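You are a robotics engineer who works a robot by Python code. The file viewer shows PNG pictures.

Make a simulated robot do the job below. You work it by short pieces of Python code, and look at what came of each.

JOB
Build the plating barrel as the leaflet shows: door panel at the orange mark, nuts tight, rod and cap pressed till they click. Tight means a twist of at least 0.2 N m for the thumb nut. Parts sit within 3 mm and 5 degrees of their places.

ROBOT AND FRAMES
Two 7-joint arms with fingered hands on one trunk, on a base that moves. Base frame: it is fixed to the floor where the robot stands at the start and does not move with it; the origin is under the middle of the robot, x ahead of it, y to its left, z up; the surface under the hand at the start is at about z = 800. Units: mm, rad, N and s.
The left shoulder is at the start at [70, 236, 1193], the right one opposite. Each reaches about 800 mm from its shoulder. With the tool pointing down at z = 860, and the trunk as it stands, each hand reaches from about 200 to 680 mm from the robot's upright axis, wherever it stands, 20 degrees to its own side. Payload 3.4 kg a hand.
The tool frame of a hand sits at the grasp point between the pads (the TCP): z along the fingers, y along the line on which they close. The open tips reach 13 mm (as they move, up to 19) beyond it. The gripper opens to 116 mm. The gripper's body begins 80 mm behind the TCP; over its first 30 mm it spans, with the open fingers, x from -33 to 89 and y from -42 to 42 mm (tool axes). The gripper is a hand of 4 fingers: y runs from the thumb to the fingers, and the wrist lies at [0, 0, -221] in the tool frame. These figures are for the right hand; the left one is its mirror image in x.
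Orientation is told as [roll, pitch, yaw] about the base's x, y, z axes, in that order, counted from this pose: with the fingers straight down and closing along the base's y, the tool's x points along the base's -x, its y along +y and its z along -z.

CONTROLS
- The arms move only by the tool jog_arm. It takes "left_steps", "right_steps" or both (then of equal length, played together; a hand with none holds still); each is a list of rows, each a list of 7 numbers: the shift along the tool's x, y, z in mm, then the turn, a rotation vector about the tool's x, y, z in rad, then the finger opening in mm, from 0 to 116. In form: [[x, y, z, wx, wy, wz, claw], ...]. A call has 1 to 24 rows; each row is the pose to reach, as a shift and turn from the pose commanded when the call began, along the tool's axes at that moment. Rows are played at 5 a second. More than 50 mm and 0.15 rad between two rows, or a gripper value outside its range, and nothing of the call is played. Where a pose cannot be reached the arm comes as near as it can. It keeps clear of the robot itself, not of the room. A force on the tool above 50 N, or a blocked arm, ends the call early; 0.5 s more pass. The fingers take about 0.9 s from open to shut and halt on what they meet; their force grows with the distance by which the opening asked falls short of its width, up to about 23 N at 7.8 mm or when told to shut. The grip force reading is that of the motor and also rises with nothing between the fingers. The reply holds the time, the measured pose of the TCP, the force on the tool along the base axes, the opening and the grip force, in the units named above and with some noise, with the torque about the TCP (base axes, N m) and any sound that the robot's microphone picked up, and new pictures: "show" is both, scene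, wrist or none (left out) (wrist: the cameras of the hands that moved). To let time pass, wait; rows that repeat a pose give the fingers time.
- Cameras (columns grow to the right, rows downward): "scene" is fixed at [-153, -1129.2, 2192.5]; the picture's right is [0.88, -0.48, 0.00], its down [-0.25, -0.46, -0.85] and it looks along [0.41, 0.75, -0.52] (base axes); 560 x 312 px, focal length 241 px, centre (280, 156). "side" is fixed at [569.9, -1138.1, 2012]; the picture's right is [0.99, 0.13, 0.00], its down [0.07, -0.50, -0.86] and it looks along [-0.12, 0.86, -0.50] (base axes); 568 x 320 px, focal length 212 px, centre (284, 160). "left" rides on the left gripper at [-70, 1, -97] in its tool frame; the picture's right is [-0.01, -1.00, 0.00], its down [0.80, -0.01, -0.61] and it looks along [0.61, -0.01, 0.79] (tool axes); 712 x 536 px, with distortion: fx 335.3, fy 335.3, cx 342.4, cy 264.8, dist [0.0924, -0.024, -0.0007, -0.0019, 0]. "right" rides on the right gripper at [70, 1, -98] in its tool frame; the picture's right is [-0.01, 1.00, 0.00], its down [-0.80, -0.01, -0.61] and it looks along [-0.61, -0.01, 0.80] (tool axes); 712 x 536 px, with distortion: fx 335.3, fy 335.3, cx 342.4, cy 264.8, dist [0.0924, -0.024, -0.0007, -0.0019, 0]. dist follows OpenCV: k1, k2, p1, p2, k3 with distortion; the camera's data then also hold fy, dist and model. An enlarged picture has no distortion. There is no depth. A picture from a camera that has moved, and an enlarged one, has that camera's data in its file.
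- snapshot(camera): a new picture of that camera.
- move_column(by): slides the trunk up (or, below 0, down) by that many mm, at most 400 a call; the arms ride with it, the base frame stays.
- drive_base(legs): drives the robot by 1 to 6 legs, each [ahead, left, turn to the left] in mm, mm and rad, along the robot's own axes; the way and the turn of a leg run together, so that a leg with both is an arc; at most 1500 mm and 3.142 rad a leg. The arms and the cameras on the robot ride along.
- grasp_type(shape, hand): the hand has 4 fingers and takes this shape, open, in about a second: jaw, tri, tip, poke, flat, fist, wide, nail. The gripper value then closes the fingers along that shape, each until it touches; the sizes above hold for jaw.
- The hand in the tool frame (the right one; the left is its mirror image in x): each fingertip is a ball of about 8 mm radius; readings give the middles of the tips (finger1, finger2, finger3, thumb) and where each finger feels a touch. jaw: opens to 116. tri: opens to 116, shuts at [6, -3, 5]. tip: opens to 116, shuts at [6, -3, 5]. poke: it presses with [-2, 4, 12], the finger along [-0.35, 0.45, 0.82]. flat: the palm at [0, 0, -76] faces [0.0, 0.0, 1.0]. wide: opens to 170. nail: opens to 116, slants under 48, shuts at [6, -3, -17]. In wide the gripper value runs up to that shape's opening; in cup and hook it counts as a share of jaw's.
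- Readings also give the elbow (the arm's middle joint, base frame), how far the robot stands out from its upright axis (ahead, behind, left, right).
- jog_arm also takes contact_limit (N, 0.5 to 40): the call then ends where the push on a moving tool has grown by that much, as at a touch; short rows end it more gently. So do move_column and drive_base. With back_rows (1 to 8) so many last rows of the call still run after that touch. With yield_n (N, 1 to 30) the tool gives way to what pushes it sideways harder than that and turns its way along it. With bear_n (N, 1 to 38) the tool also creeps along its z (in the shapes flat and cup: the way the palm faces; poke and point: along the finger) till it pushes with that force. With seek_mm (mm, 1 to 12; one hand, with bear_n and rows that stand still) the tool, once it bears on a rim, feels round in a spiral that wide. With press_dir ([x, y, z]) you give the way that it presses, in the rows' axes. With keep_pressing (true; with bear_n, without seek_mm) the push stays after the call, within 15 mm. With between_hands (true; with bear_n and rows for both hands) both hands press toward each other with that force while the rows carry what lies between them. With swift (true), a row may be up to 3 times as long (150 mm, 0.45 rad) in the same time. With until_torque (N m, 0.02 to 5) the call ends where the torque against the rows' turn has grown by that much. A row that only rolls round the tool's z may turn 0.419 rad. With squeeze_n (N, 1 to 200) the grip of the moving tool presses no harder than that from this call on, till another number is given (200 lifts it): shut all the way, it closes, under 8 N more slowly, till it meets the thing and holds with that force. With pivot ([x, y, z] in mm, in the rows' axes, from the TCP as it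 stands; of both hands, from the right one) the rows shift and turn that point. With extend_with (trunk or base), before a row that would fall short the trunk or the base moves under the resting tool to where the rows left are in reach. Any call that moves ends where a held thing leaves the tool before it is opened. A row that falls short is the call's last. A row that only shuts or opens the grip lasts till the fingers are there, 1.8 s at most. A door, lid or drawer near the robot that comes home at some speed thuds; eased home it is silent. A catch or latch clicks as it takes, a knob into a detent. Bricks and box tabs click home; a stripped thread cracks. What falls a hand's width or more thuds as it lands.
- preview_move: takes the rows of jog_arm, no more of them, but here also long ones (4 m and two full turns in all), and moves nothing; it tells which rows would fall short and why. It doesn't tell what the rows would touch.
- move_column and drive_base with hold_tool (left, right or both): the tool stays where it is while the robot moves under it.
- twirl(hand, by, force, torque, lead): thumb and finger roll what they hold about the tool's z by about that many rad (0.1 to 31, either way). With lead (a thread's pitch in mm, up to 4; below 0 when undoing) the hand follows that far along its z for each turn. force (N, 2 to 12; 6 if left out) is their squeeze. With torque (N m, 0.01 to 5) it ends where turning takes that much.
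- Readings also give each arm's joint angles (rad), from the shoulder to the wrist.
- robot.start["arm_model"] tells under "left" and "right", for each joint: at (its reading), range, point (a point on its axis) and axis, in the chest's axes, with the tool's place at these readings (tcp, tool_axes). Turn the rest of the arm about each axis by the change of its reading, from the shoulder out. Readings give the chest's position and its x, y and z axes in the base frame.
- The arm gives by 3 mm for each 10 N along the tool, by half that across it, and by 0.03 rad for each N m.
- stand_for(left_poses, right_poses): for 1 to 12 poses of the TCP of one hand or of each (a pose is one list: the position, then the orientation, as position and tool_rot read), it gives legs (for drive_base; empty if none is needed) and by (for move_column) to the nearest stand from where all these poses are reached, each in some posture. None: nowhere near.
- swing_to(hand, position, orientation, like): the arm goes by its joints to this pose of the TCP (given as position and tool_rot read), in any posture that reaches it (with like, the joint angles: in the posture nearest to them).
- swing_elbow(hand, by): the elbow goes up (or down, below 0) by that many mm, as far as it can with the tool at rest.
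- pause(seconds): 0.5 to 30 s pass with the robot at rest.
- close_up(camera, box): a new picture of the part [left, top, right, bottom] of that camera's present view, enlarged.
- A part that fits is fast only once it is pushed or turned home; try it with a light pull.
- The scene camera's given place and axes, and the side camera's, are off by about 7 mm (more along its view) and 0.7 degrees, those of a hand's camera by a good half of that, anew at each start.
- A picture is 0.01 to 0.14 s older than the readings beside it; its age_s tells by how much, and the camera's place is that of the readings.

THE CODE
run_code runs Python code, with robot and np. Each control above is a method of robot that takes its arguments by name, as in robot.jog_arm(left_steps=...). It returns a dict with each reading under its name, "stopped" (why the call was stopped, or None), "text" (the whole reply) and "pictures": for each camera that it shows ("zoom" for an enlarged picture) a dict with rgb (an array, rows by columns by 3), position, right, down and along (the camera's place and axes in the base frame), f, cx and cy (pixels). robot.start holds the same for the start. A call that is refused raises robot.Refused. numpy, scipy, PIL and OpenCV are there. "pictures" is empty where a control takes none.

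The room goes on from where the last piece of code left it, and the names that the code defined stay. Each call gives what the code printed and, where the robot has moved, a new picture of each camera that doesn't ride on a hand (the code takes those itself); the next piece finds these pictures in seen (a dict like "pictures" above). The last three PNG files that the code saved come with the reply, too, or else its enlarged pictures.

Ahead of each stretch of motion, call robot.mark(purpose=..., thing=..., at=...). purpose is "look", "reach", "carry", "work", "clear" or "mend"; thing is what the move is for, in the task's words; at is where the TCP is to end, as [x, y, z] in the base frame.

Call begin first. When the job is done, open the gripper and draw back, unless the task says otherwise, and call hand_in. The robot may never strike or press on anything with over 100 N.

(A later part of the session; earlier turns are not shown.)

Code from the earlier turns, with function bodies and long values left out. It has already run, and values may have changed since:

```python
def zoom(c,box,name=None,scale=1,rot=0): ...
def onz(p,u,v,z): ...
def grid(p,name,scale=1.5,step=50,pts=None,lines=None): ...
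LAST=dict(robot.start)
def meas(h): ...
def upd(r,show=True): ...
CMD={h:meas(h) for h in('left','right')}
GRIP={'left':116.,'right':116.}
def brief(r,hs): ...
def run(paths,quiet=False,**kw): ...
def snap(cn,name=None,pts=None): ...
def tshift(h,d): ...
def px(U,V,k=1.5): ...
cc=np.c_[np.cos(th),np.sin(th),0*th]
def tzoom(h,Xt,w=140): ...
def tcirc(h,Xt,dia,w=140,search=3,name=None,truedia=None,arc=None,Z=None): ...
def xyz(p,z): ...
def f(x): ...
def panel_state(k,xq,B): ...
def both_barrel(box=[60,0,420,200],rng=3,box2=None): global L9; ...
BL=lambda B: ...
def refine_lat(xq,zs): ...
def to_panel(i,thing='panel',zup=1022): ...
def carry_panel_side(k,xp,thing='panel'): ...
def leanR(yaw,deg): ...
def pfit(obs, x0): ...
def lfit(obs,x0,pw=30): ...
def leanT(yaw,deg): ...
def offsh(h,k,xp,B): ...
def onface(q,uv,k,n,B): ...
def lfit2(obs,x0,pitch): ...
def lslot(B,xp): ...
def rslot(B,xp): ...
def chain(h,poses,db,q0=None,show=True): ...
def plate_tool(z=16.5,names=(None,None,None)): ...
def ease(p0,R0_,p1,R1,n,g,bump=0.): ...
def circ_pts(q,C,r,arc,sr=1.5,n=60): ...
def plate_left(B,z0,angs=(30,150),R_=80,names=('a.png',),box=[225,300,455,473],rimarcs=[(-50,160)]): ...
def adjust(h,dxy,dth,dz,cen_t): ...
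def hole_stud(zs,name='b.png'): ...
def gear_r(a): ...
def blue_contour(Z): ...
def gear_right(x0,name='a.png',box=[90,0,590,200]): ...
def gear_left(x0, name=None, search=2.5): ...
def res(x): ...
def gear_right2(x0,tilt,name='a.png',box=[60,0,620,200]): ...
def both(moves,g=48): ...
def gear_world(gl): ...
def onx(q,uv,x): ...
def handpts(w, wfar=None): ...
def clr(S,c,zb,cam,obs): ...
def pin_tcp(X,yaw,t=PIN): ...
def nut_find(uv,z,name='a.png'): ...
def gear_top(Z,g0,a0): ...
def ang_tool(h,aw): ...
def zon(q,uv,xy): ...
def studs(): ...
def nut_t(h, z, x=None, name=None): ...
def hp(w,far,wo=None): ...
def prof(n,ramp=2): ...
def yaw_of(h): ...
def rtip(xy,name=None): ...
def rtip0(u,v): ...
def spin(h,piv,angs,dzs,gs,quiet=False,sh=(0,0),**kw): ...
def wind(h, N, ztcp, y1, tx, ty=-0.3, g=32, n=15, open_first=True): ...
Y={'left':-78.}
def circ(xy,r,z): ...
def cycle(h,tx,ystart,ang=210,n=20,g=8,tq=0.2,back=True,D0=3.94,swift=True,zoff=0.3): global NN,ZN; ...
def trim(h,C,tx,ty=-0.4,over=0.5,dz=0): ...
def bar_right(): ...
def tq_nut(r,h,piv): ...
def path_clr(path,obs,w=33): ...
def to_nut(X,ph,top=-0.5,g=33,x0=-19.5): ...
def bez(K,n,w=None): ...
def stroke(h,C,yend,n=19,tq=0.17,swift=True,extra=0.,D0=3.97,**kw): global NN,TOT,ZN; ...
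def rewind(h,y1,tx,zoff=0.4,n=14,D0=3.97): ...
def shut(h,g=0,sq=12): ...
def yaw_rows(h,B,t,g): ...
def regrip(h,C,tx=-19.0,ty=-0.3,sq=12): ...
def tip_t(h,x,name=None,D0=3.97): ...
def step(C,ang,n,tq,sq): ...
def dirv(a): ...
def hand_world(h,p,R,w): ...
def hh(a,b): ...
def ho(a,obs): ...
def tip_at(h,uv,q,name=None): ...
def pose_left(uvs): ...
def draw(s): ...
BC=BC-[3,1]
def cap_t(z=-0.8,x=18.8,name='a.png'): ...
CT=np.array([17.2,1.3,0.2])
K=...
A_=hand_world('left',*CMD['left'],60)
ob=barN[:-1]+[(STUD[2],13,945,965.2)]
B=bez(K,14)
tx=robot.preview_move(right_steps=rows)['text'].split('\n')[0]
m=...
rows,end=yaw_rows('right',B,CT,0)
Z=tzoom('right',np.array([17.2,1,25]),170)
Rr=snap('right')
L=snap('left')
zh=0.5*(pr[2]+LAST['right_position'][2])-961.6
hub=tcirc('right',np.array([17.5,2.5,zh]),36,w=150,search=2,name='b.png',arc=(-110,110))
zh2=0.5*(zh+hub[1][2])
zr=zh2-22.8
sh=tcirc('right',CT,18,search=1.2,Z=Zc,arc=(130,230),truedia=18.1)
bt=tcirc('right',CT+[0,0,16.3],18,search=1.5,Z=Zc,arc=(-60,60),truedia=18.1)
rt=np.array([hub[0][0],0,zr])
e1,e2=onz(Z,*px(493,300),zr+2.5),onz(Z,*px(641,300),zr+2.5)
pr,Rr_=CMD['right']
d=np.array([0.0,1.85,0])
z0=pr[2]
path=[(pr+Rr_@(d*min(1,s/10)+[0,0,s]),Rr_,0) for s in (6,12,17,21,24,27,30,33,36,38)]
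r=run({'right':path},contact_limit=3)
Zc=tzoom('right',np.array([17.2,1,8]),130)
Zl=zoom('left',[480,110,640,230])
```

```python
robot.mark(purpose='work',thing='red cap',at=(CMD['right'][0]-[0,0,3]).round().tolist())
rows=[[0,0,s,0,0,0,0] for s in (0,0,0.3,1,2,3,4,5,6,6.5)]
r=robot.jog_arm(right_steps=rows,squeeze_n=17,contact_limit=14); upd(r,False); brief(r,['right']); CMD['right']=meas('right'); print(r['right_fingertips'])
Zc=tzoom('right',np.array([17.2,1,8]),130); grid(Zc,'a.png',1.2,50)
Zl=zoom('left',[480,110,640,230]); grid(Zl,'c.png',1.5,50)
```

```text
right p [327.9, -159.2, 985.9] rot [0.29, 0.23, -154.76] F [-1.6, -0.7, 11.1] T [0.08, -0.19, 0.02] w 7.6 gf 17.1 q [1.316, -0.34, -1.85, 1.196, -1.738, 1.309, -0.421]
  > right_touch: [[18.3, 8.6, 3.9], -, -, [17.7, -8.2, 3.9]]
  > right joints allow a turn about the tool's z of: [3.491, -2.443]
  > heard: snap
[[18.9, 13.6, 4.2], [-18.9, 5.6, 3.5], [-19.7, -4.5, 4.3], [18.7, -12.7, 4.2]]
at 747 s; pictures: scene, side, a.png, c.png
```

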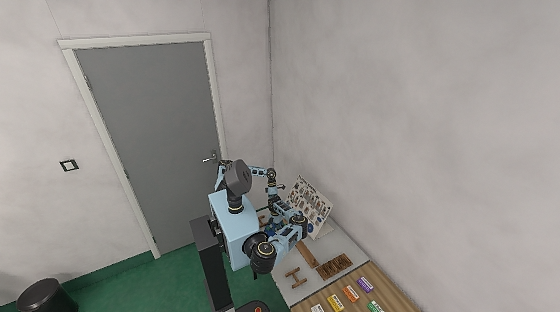

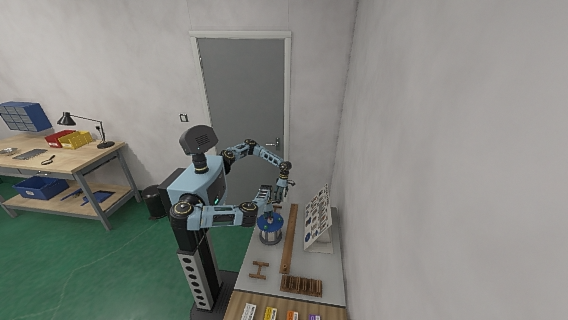

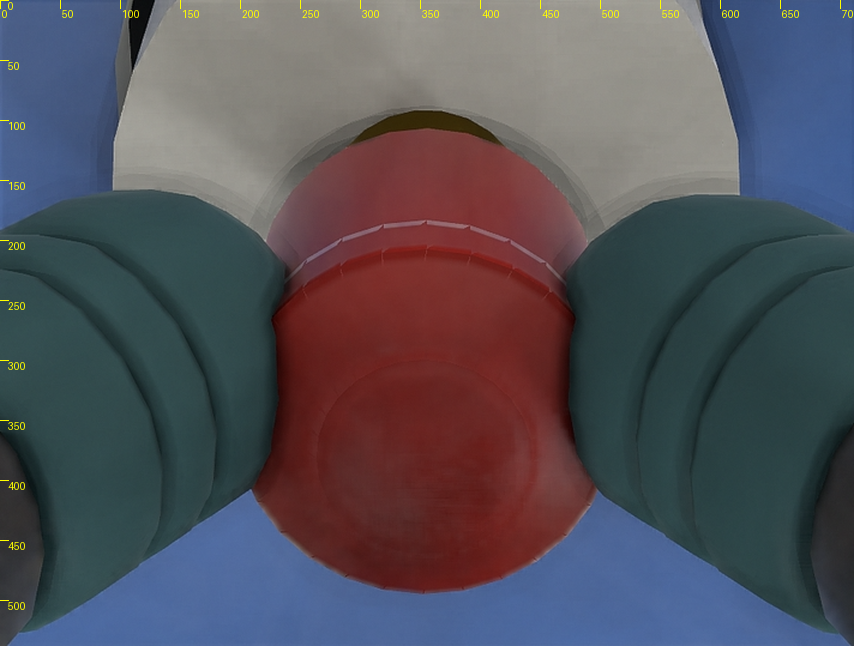

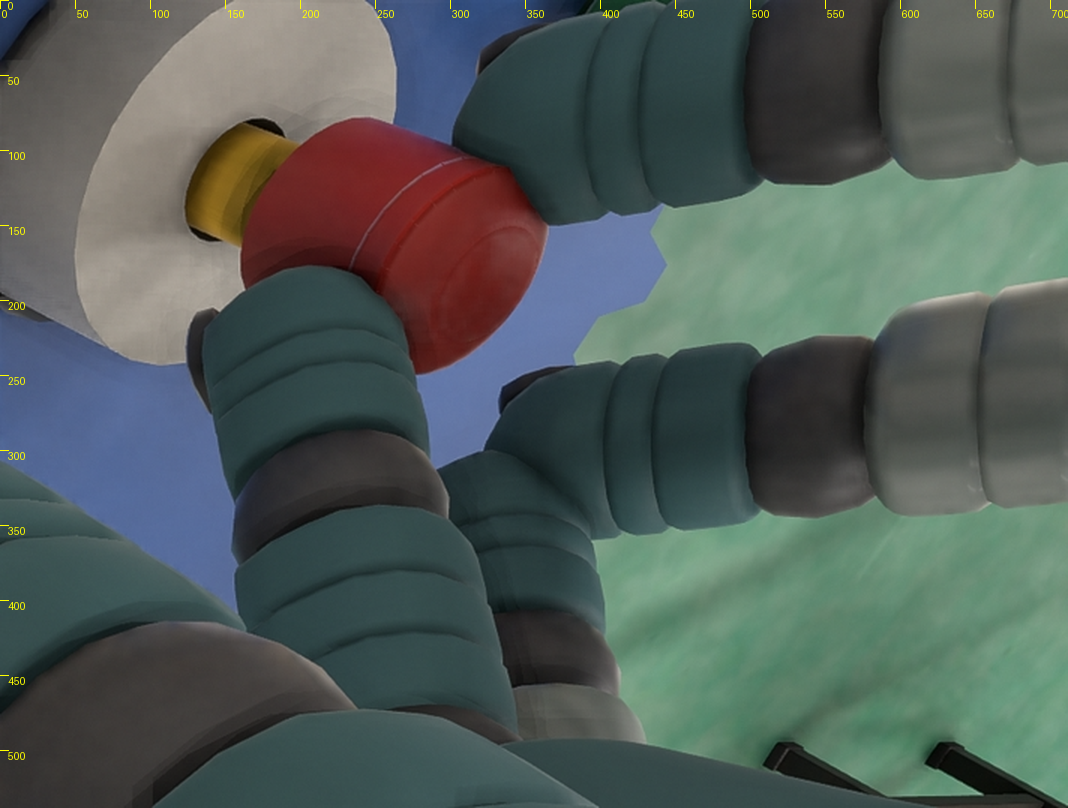

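```python
rows=[[0,0,-s,0,0,0,0] for s in (2,4,5.5,6.5,7.3,7.8,7.8)]
r=robot.jog_arm(right_steps=rows,contact_limit=15); upd(r,False); brief(r,['right']); CMD['right']=meas('right')
Zl2=zoom('left',[480,110,640,230]); grid(Zl2,'c.png',1.5,50)
```

```text
right p [328.7, -158.6, 990.3] rot [0.34, -0.11, -154.7] F [-1.0, 0.4, -0.8] T [0.01, 0.02, 0.01] w 8.5 gf 17.2 q [1.325, -0.337, -1.843, 1.206, -1.73, 1.319, -0.417]
  > right_touch: [[18.2, 9.5, 4.9], -, -, [17.0, -8.8, 3.8]]
  > right joints allow a turn about the tool's z of: [3.491, -2.443]
  > heard: pop
at 749 s; pictures: scene, side, c.png
```

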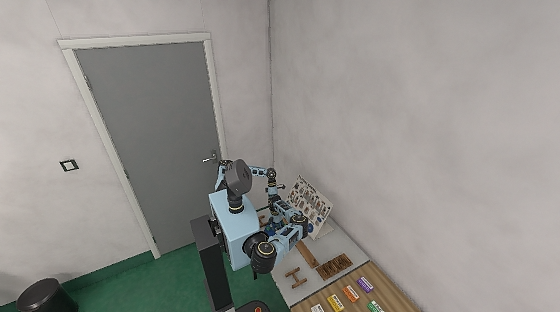

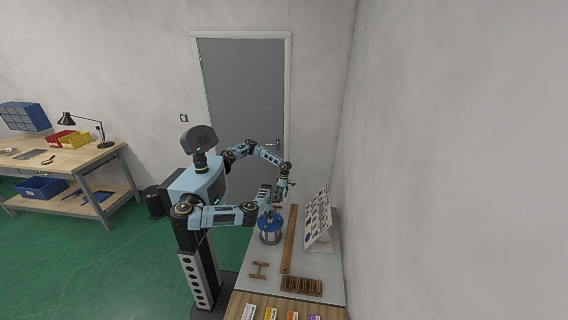

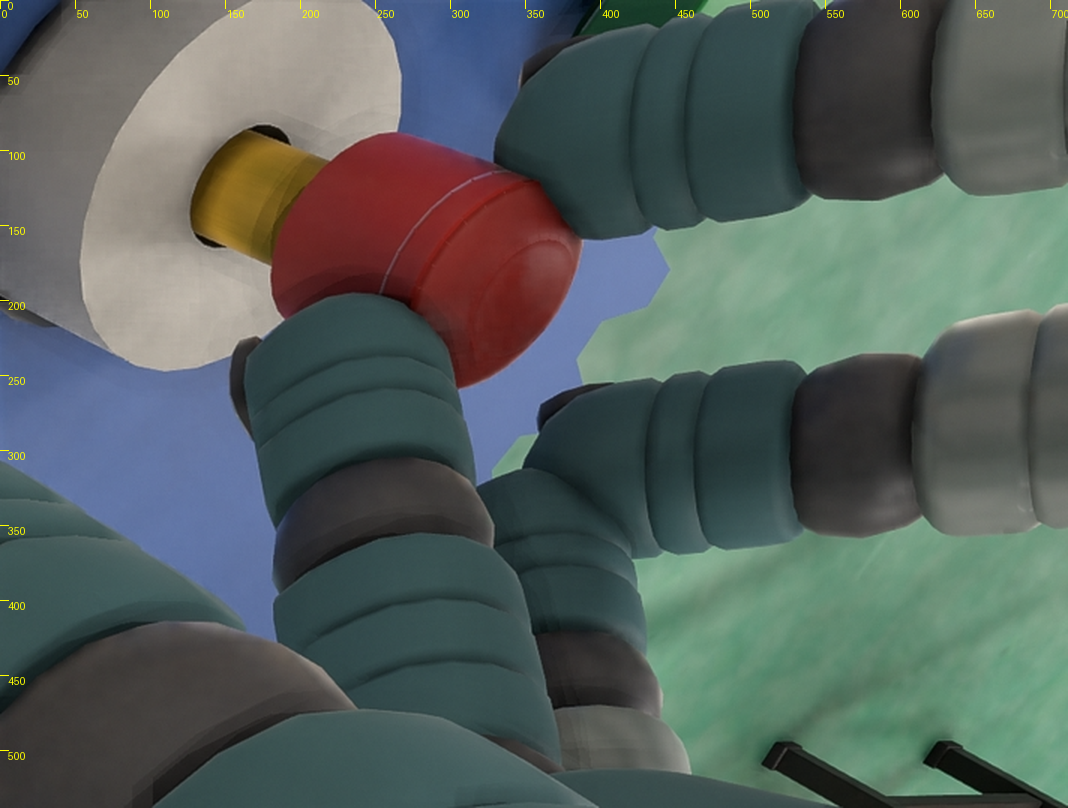

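```python
def cap_pose(name='a.png',x=16.3):
    Zc=tzoom('right',np.array([x,1,8]),110)
    bt=tcirc('right',np.array([x,1.2,16.5]),18.1,search=2,Z=Zc,arc=(-60,60)); sh=tcirc('right',np.array([x,1.2,0.2]),18.1,search=2,Z=Zc,arc=(135,225))
    grid(Zc,name,1.3,0,lines=[bt[0]+bt[2]/2*cc,sh[0]+sh[2]/2*cc]); print('bottom',bt,'\nshoulder',sh); return bt,sh
bt,sh=cap_pose()
pr,Rr_=CMD['right']; zh=pr[2]-961.6
hub=tcirc('right',np.array([16.3,1.2,zh]),36,w=200,search=2,name='b.png',arc=(-100,100)); print('hub',hub,zh)
print(LAST['right_fingertips'])
```

```text
bottom (array([15.  ,  0.91, 16.5 ]), array([15.07,  0.91, 16.36]), np.float64(18.12), np.float64(0.01)) 
shoulder (array([14.71,  1.06,  0.2 ]), array([13.54,  1.04,  2.42]), np.float64(17.7), np.float64(0.01))
hub (array([16.26,  0.56, 28.7 ]), array([16.41,  0.57, 28.32]), np.float64(36.11), np.float64(0.04)) 28.699999999999932
[[18.9, 13.6, 4.2], [-18.9, 5.6, 3.5], [-19.7, -4.5, 4.3], [18.2, -12.6, 4.6]]
at 749 s; pictures: a.png, b.png
```

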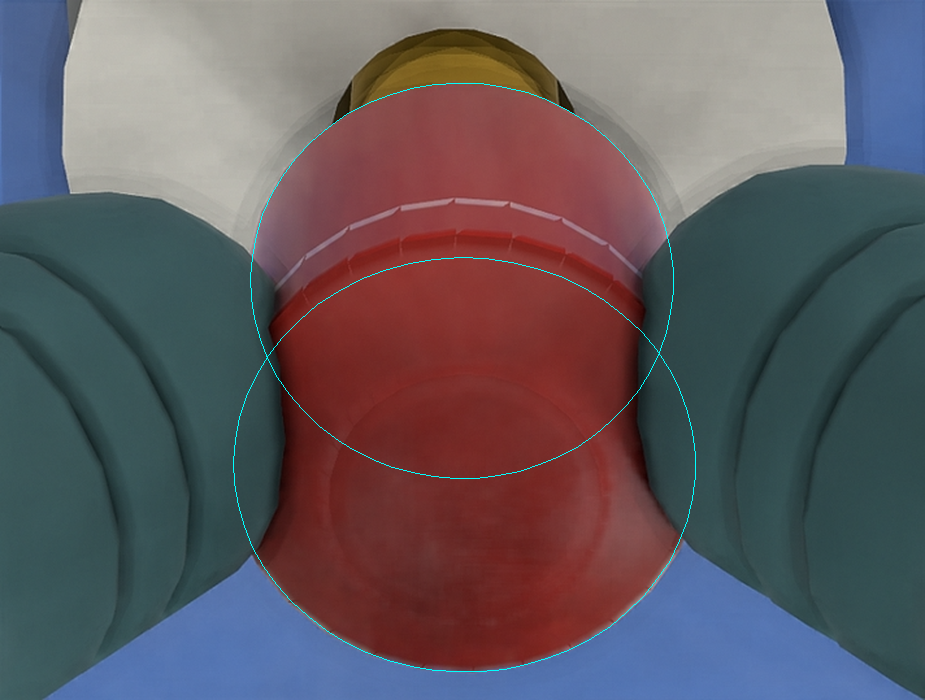

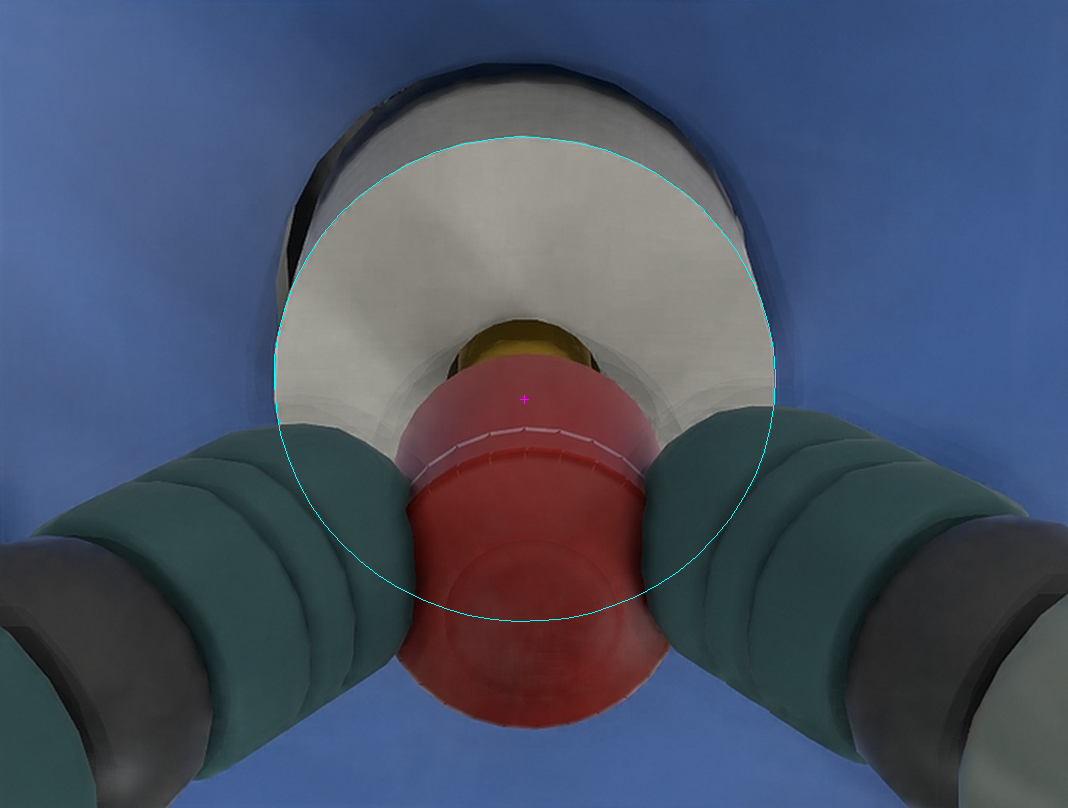

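```python
pr,Rr_=CMD['right']; GRIP['right']=0
robot.mark(purpose='mend',thing='red cap',at=tshift('right',[-2.8,0,1.4]).round().tolist())
rows=[[0,0,0.7,0,0,0,25],[-1.5,0,1.2,0,0,0,25],[-2.9,0,1.5,0,0,0,25]]
r=robot.jog_arm(right_steps=rows); upd(r,False); brief(r,['right']); CMD['right']=(pr+Rr_@[-2.9,0,1.5],Rr_); GRIP['right']=25
print(cap_t(z=0.2,x=18.5))
Zl2=zoom('left',[480,110,640,230]); grid(Zl2,'c.png',1.5,50)
```

```text
right p [325.8, -159.2, 989.7] rot [0.29, -0.17, -154.7] F [-0.3, 0.6, 0.1] T [0.03, 0.0, -0.01] w 26.4 gf 0.1 q [1.321, -0.337, -1.847, 1.21, -1.733, 1.316, -0.412]
  > right joints allow a turn about the tool's z of: [3.491, -2.443]
((array([16.33,  1.69,  0.2 ]), array([16.76,  1.7 , -0.65]), np.float64(18.31), np.float64(0.0)), (array([16.41,  1.72,  0.2 ]), array([17.11,  1.72, -1.18]), np.float64(18.41), np.float64(0.05)))
at 751 s; pictures: scene, side, a.png, c.png
```

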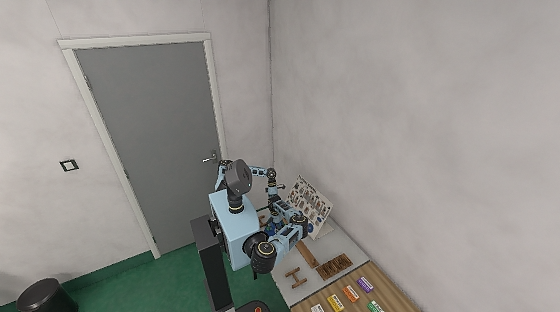

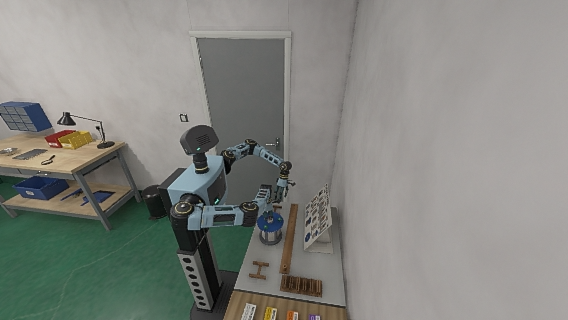

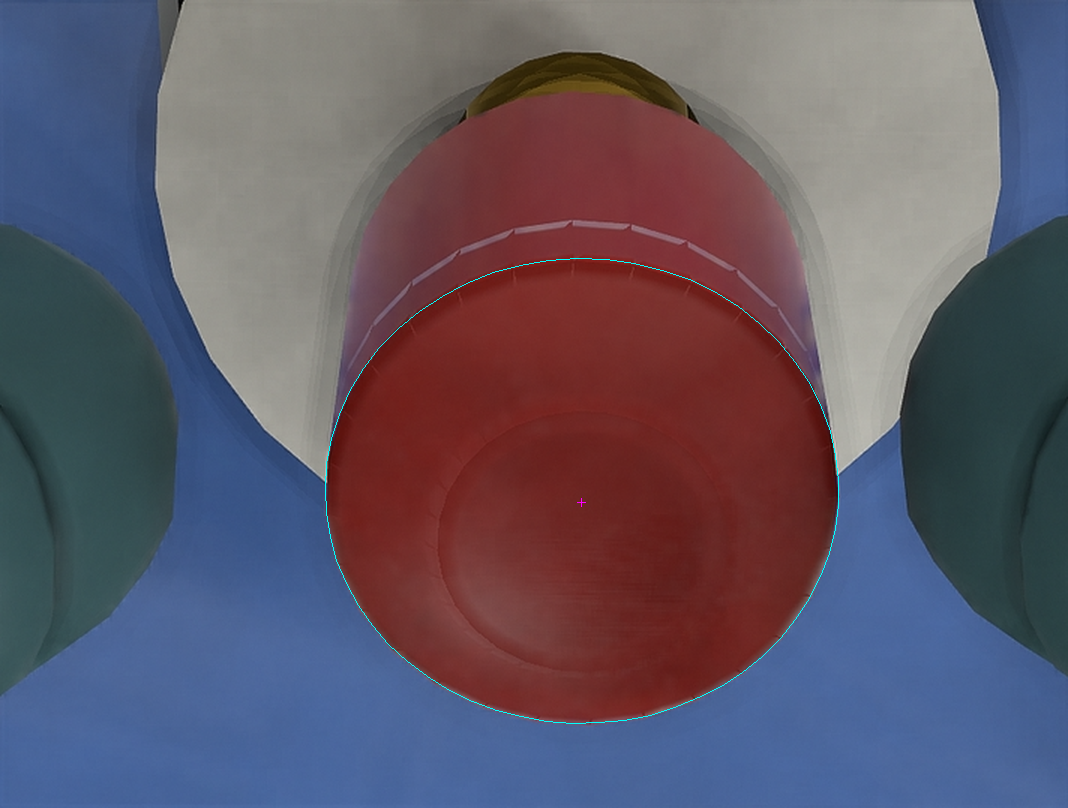

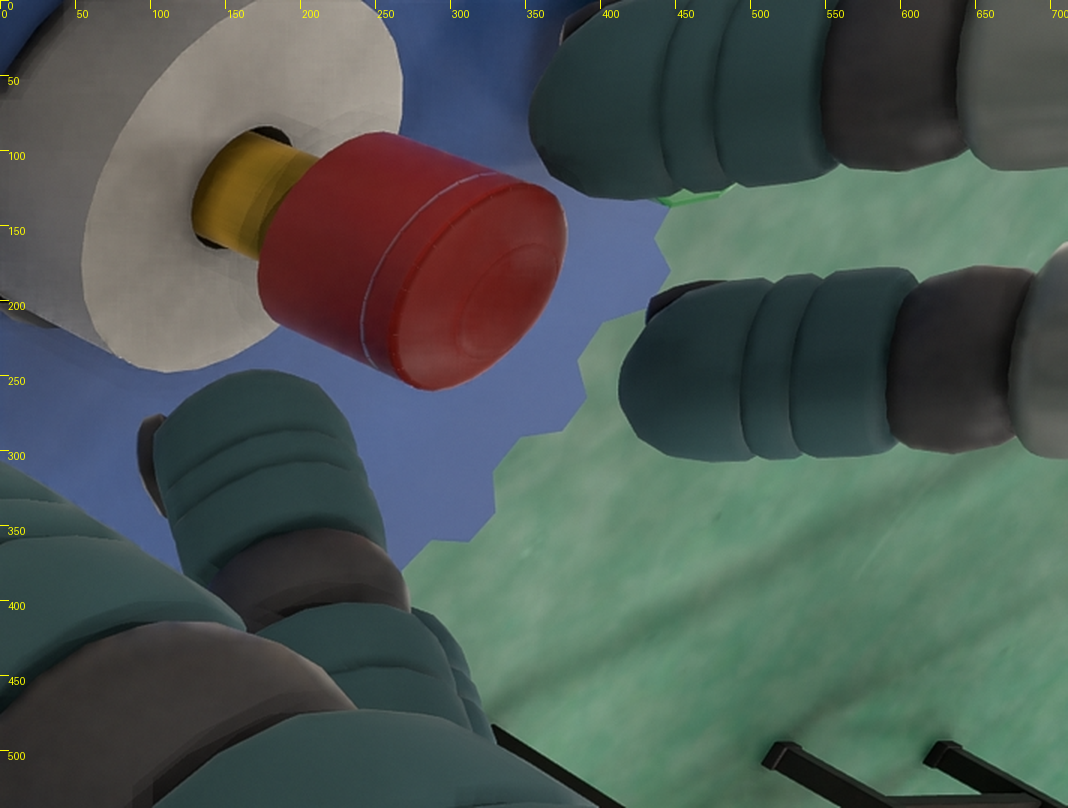

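```python
pr,Rr_=CMD['right']; d=np.array([-1.7,0.8,0])
r=run({'right':[(pr+Rr_@d,Rr_,25)]*2},quiet=True); a,b=cap_t(z=-0.8,x=18.3); print(a,b)
if abs(b[0][0]-18.6)<0.9:
    p2=CMD['right'][0]; r=run({'right':[(p2,Rr_,0)]*5},squeeze_n=12); bt,sh=cap_pose('b.png',x=18.3); print(r['right_fingertips'])
```

```text
(array([19.29,  0.35, -0.8 ]), array([19.6 ,  0.37, -1.45]), np.float64(18.27), np.float64(0.0)) (array([19.31,  0.38, -0.8 ]), array([19.61,  0.4 , -1.42]), np.float64(18.27), np.float64(0.04))
right p [325.5, -162.2, 988.6] rot [0.4, -0.06, -154.76] F [0.7, -0.5, -0.1] T [0.01, -0.02, -0.02] w 9.7 gf 12.6 q [1.323, -0.328, -1.848, 1.227, -1.735, 1.316, -0.403]
  > left_mean force: [-0.08, 0.03, 0.09]
  > right_mean force: [0.08, 0.02, -0.08]
  > right_touch: [[19.3, 8.8, 4.2], -, -, [20.0, -9.0, 4.5]]
  > right joints allow a turn about the tool's z of: [3.491, -2.443]
bottom (array([22.95,  0.37, 16.5 ]), array([ 4.05, -0.48, 66.36]), np.float64(12.57), np.float64(0.17)) 
shoulder (array([18.74,  0.23,  0.2 ]), array([18.72,  0.23,  0.24]), np.float64(18.09), np.float64(0.0))
[[18.4, 14.5, 4.0], [-18.7, 7.7, 5.1], [-18.9, -4.6, 5.3], [18.9, -14.5, 3.5]]
at 753 s; pictures: scene, side, a.png, b.png
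```

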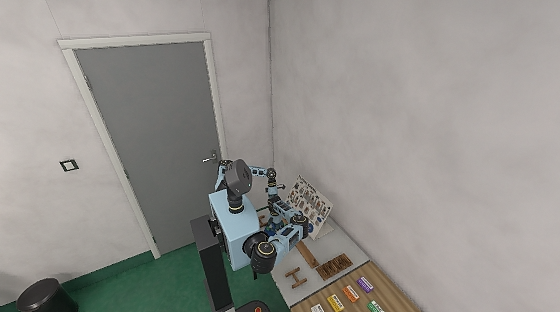

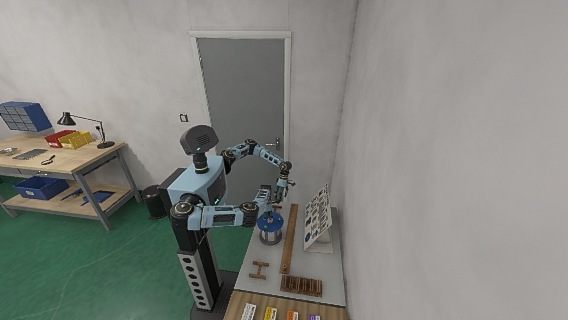

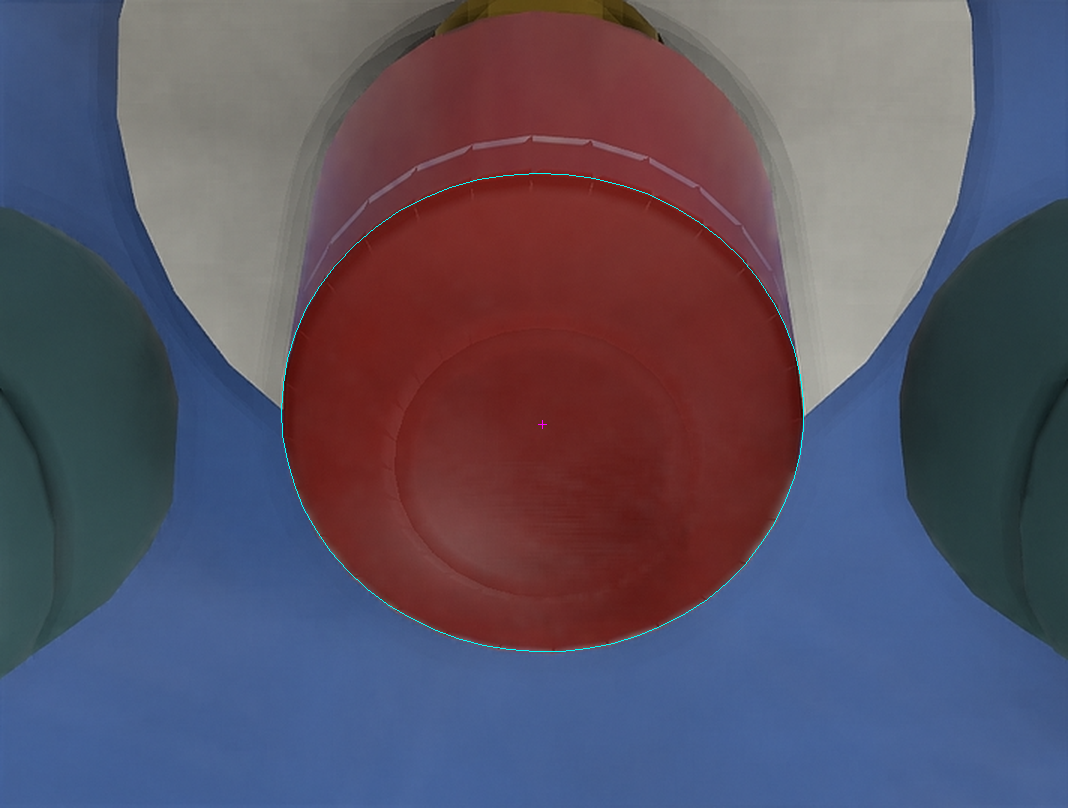

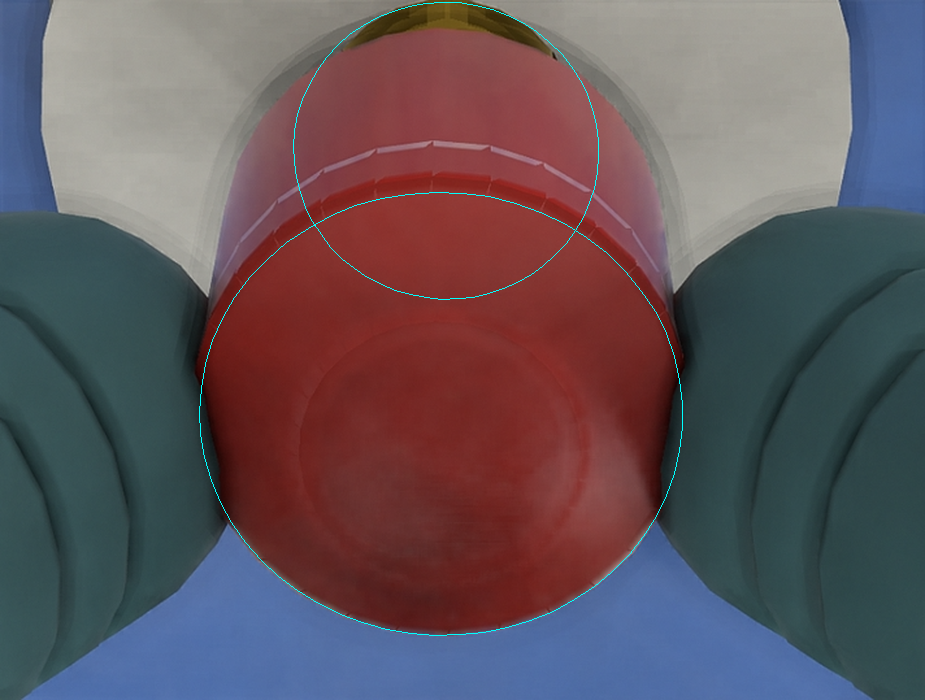

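```python
pr,Rr_=CMD['right']; P0=pr.copy()
r=run({'right':[(pr+[0,0,s],Rr_,0) for s in (4,9,13,15)]})
Zc=tzoom('right',np.array([19,0.3,12]),150); zh=CMD['right'][0][2]-961.6
bt=tcirc('right',np.array([19.5,0.3,15.0]),18.1,search=1.2,Z=Zc,arc=(-60,60)); sh=tcirc('right',np.array([19.5,0.3,-1.3]),18.1,search=1.5,Z=Zc,arc=(135,225))
hub=tcirc('right',np.array([19.5,0.3,zh]),36,w=200,search=2,arc=(-100,100)); print(bt,sh,hub,sep='\n')
grid(Zc,'a.png',1.3,0,lines=[bt[0]+bt[2]/2*cc,sh[0]+sh[2]/2*cc])
Zl2=zoom('left',[480,110,640,230]); grid(Zl2,'c.png',1.5,50)
```

```text
right p [324.6, -163.0, 1003.0] rot [0.29, -0.17, -154.76] F [0.4, -0.1, -0.1] T [0.02, -0.03, -0.01] w 10.1 gf 11.9 q [1.353, -0.314, -1.824, 1.267, -1.721, 1.339, -0.387]
  > right_touch: [[18.2, 9.1, 3.8], -, -, [20.0, -8.7, 4.5]]
  > right joints allow a turn about the tool's z of: [3.491, -2.618]
(array([19.68, -0.08, 15.  ]), array([19.94, -0.06, 14.36]), np.float64(18.2), np.float64(0.01))
(array([19.48,  0.07, -1.3 ]), array([18.83,  0.04,  0.05]), np.float64(17.85), np.float64(0.0))
(array([21.11, -0.54, 42.21]), array([21.35, -0.53, 41.47]), np.float64(36.19), np.float64(0.05))
at 755 s; pictures: scene, side, a.png, c.png
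```

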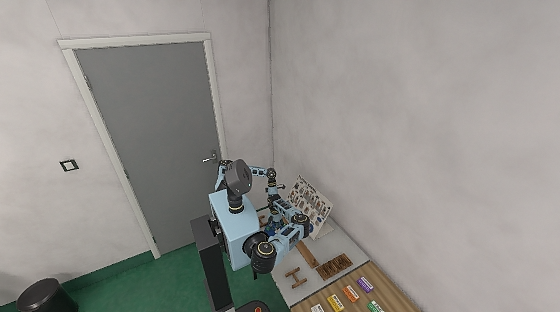

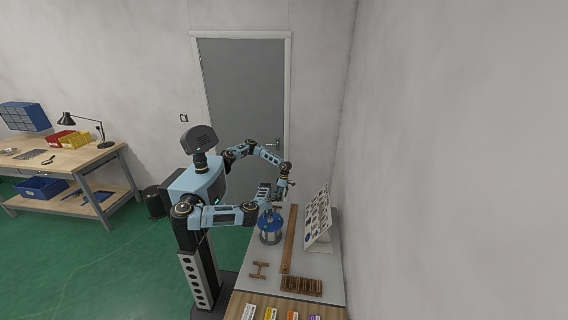

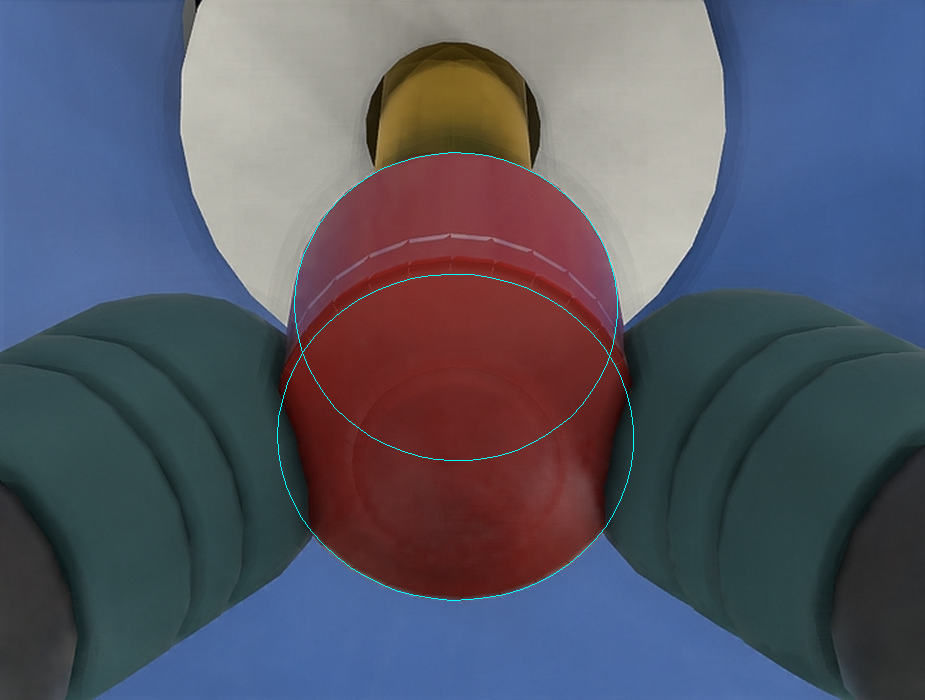

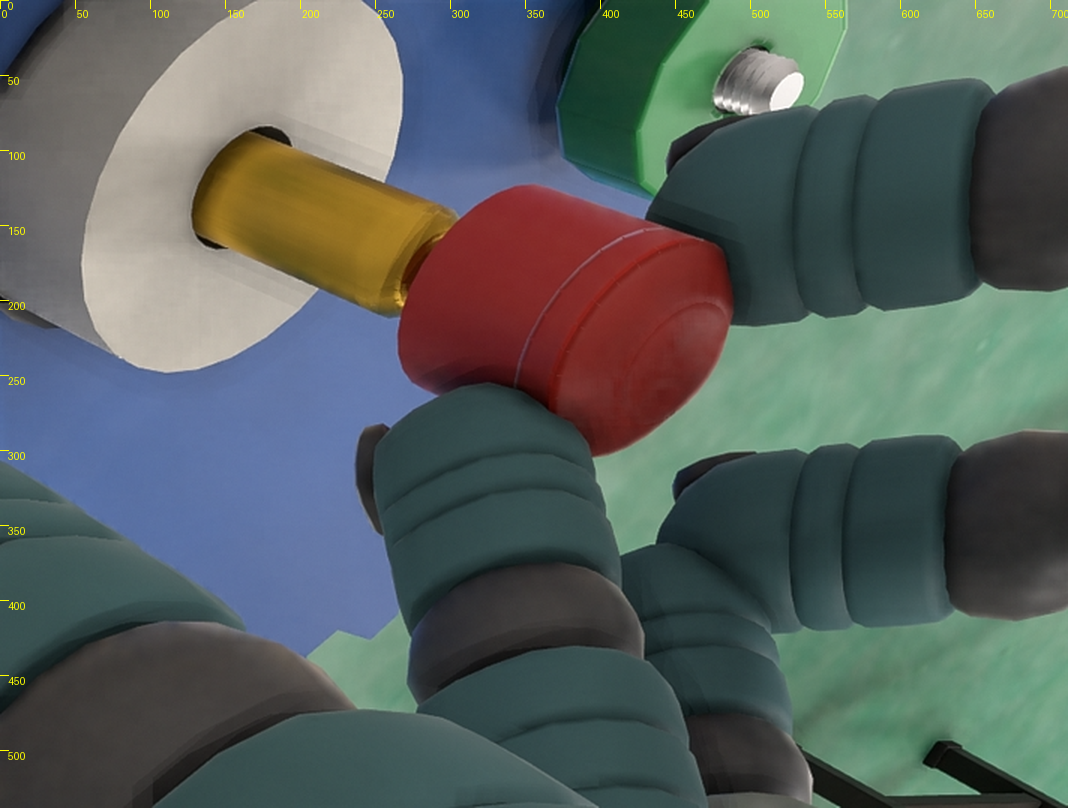

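```python
robot.mark(purpose='work',thing='red cap',at=(P0-[0,0,3]).round().tolist())
rows=[[0.6,-0.2,s,0,0,0,0] for s in (3,7,11,14,15.5)]
r=robot.jog_arm(right_steps=rows,contact_limit=4); upd(r,False); brief(r,['right']); print(r['right_mean force'] if 'right_mean force' in r else '')
Zl2=zoom('left',[480,110,640,230]); grid(Zl2,'b.png',1.5,50)
if r['right_position'][2]<P0[2]+3:
    rows=[[0,0,s,0,0,0,0] for s in (0,0.5,1.5,2.5,3.5,4.5,5.5,6.5,7.5,8.2,8.2)]
    r=robot.jog_arm(right_steps=rows,squeeze_n=20,contact_limit=17); upd(r,False); brief(r,['right']); CMD['right']=meas('right')
    Zc=tzoom('right',np.array([19,0.3,8]),130); grid(Zc,'a.png',1.2,50)
    Zl3=zoom('left',[480,110,640,230]); grid(Zl3,'c.png',1.5,50)
```

```text
right p [325.6, -161.8, 989.3] rot [0.29, -0.17, -154.76] F [0.1, -0.1, -0.1] T [0.02, -0.02, 0.02] w 10.1 gf 12.3 q [1.325, -0.326, -1.848, 1.23, -1.733, 1.314, -0.403]
  > right_touch: [[19.1, 9.0, 4.4], -, -, [19.4, -8.9, 4.3]]
  > right joints allow a turn about the tool's z of: [3.491, -2.443]

right p [324.5, -162.8, 983.1] rot [0.34, 0.17, -154.7] F [-2.7, 0.3, 8.7] T [0.06, -0.17, 0.02] w 10.6 gf 20.1 q [1.314, -0.33, -1.859, 1.218, -1.742, 1.304, -0.407]
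  > right_touch: [[19.9, 7.7, 2.5], -, -, [19.9, -9.6, 2.6]]
  > right joints allow a turn about the tool's z of: [3.491, -2.443]
at 758 s; pictures: scene, side, b.png, a.png, c.png
```

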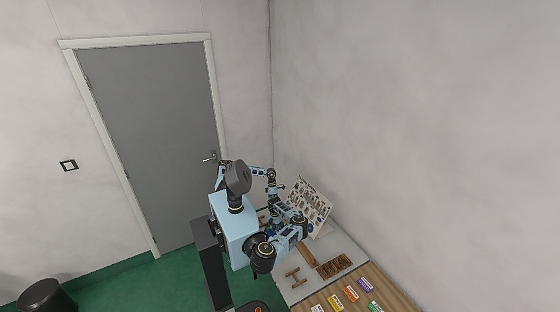

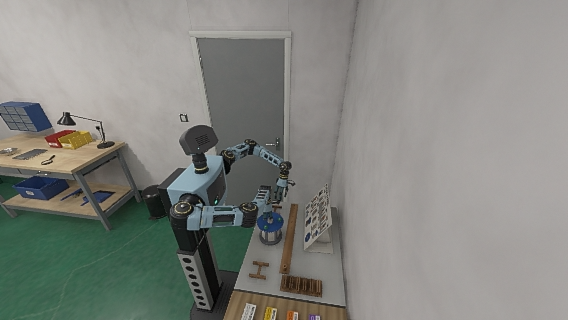

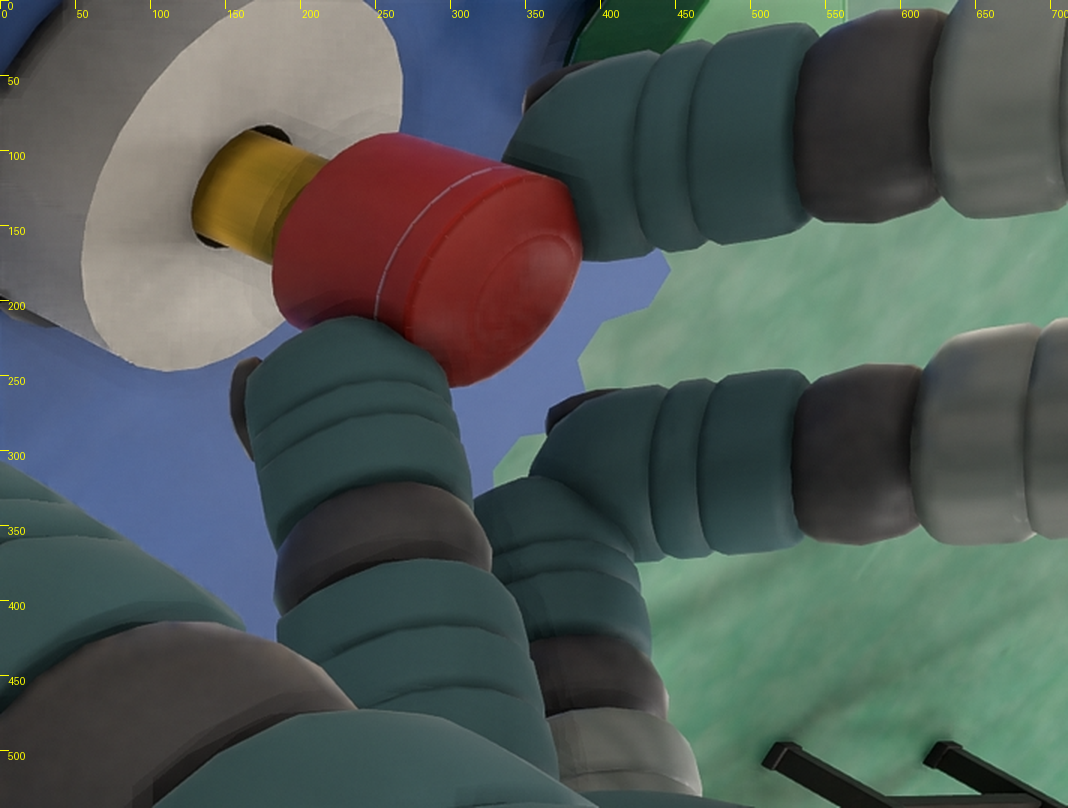

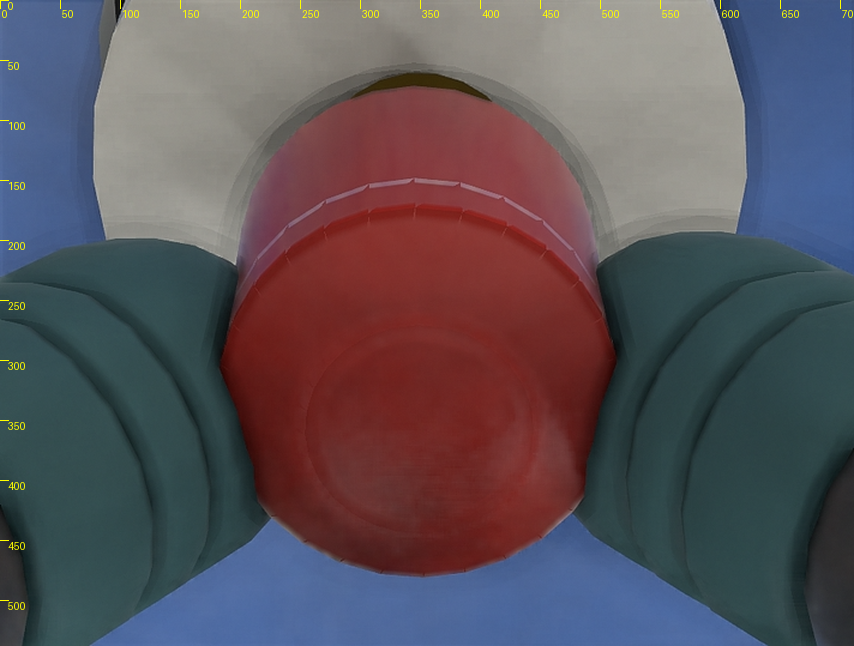

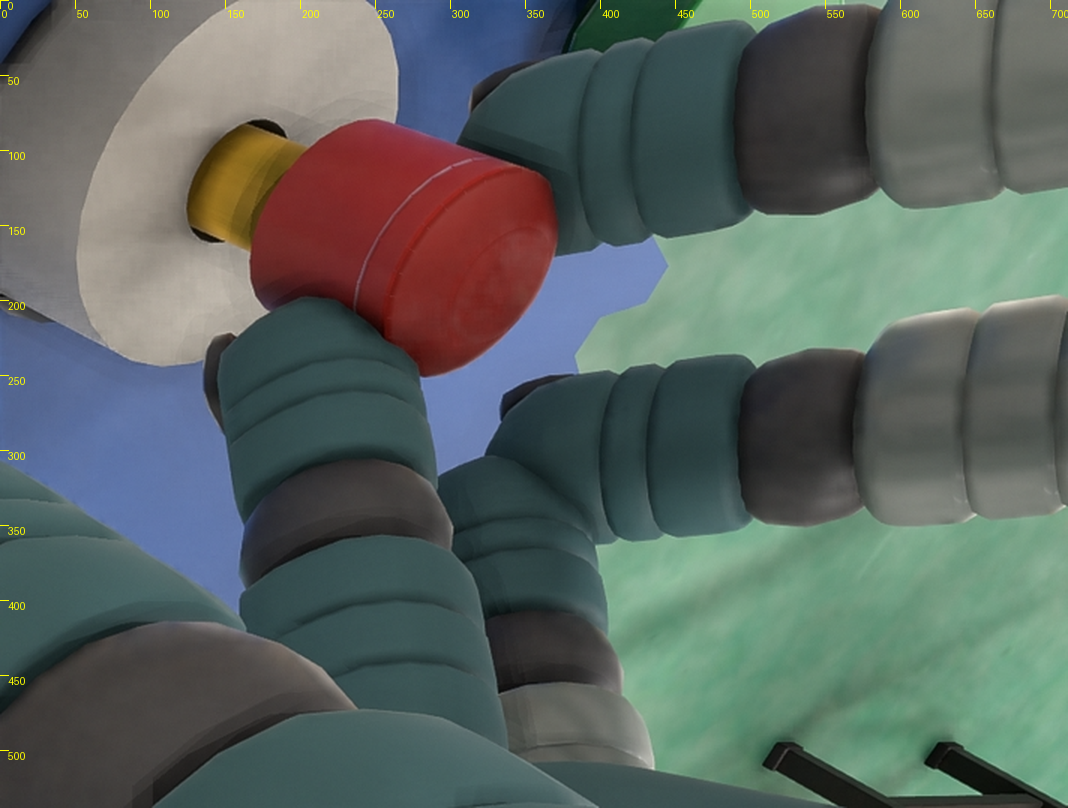

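```python
rows=[[0,0,s,0,0,0,0] for s in (1.2,2.4,3.4,4.0)]
r=robot.jog_arm(right_steps=rows,contact_limit=9); upd(r,False); brief(r,['right']); CMD['right']=meas('right')
Zc=tzoom('right',np.array([19,0.3,8]),130); grid(Zc,'a.png',1.2,50)
Zl3=zoom('left',[480,110,640,230]); grid(Zl3,'c.png',1.5,50)
```

```text
right p [322.8, -162.1, 979.7] rot [0.34, 0.17, -154.7] F [-5.2, -3.2, 11.7] T [0.08, -0.21, 0.01] w 11.3 gf 19.8 q [1.307, -0.333, -1.866, 1.211, -1.745, 1.297, -0.408]
  > right_touch: [[20.2, 7.7, 2.3], -, -, [20.2, -8.2, 1.6]]
  > right joints allow a turn about the tool's z of: [3.491, -2.443]
  > heard: snap
at 759 s; pictures: scene, side, a.png, c.png
```

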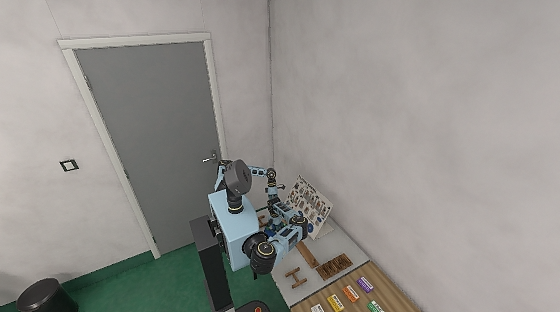

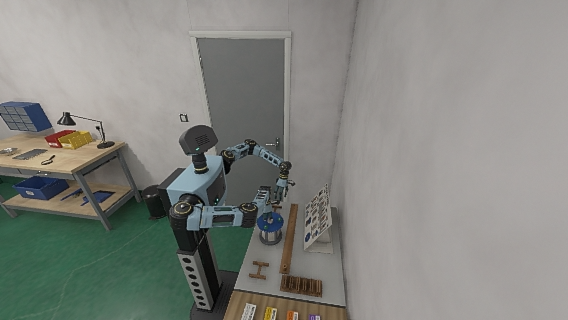

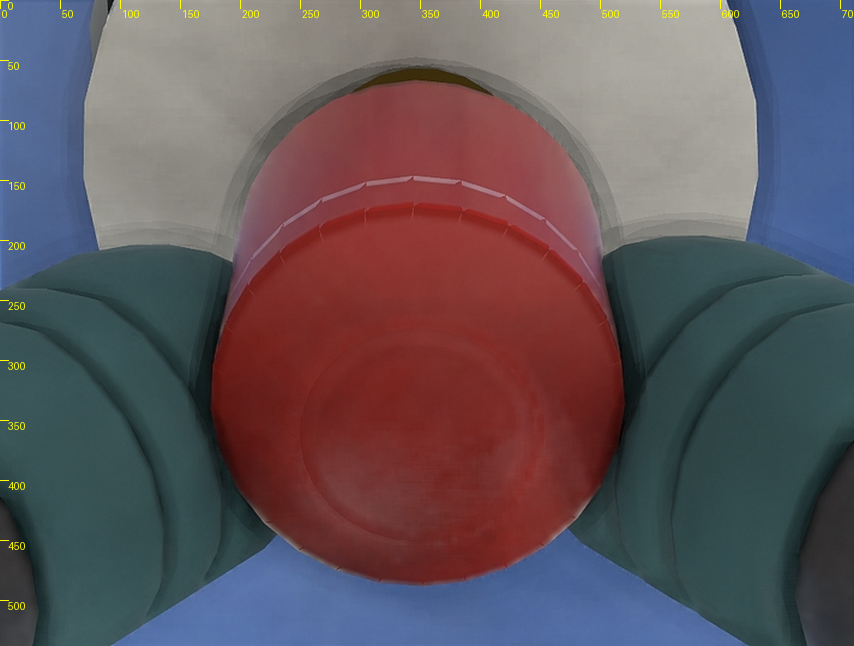

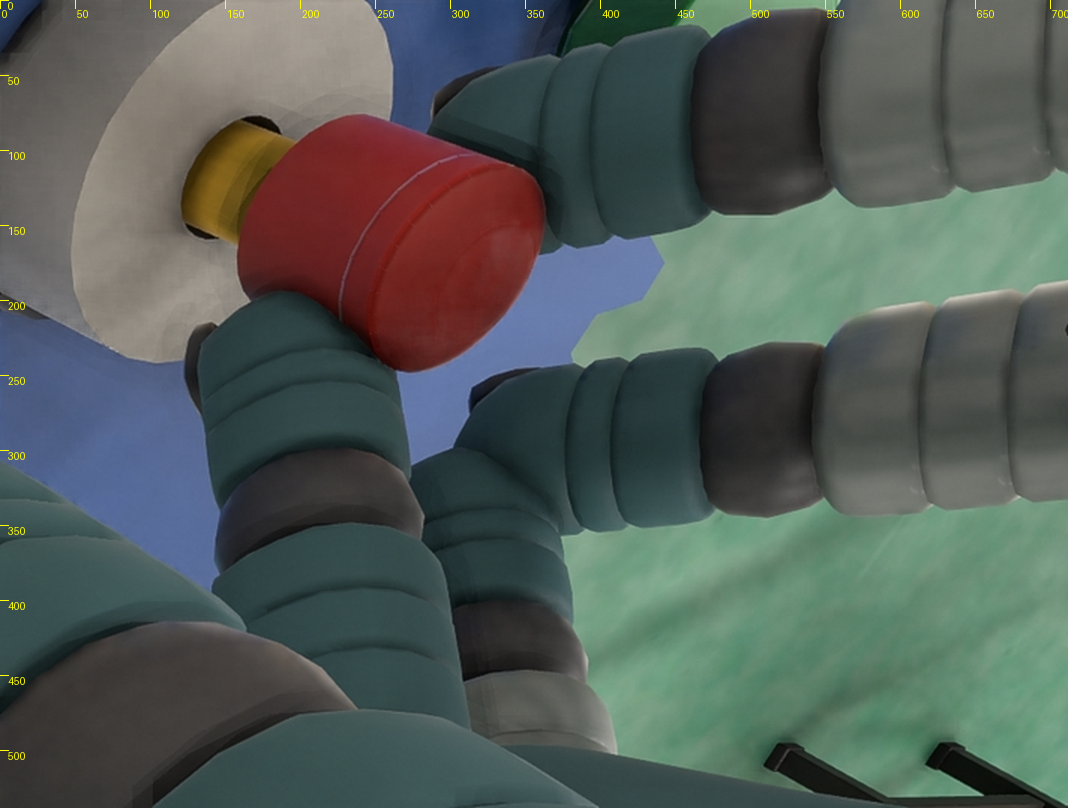

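```python
pc=P0+Rr_@np.array([0.6,-0.2,12.7])   # pose commanded now
rows=[[0,0,-2.5,0,0,0,27],[0.3,0,-7,0,0,0,26],[0.6,0,-10.5,0,0,0,25],[0.6,0,-11,0,0,0,25]]
r=robot.jog_arm(right_steps=rows); upd(r,False); brief(r,['right']); CMD['right']=(pc+Rr_@[0.6,0,-11],Rr_); GRIP['right']=25
print(cap_t(z=-1,x=19))
Zl4=zoom('left',[480,110,640,230]); grid(Zl4,'c.png',1.5,50)
```

```text
right p [326.9, -160.7, 987.1] rot [0.4, -0.11, -154.76] F [-0.7, 0.7, -0.8] T [-0.02, -0.01, 0.0] w 25.0 gf 0.1 q [1.321, -0.332, -1.852, 1.216, -1.733, 1.312, -0.41]
  > right joints allow a turn about the tool's z of: [3.491, -2.443]
((array([17.73,  0.  , -1.  ]), array([18.18,  0.02, -1.88]), np.float64(18.32), np.float64(0.01)), (array([17.75,  0.04, -1.  ]), array([18.17,  0.06, -1.84]), np.float64(18.31), np.float64(0.04)))
at 761 s; pictures: scene, side, a.png, c.png
```

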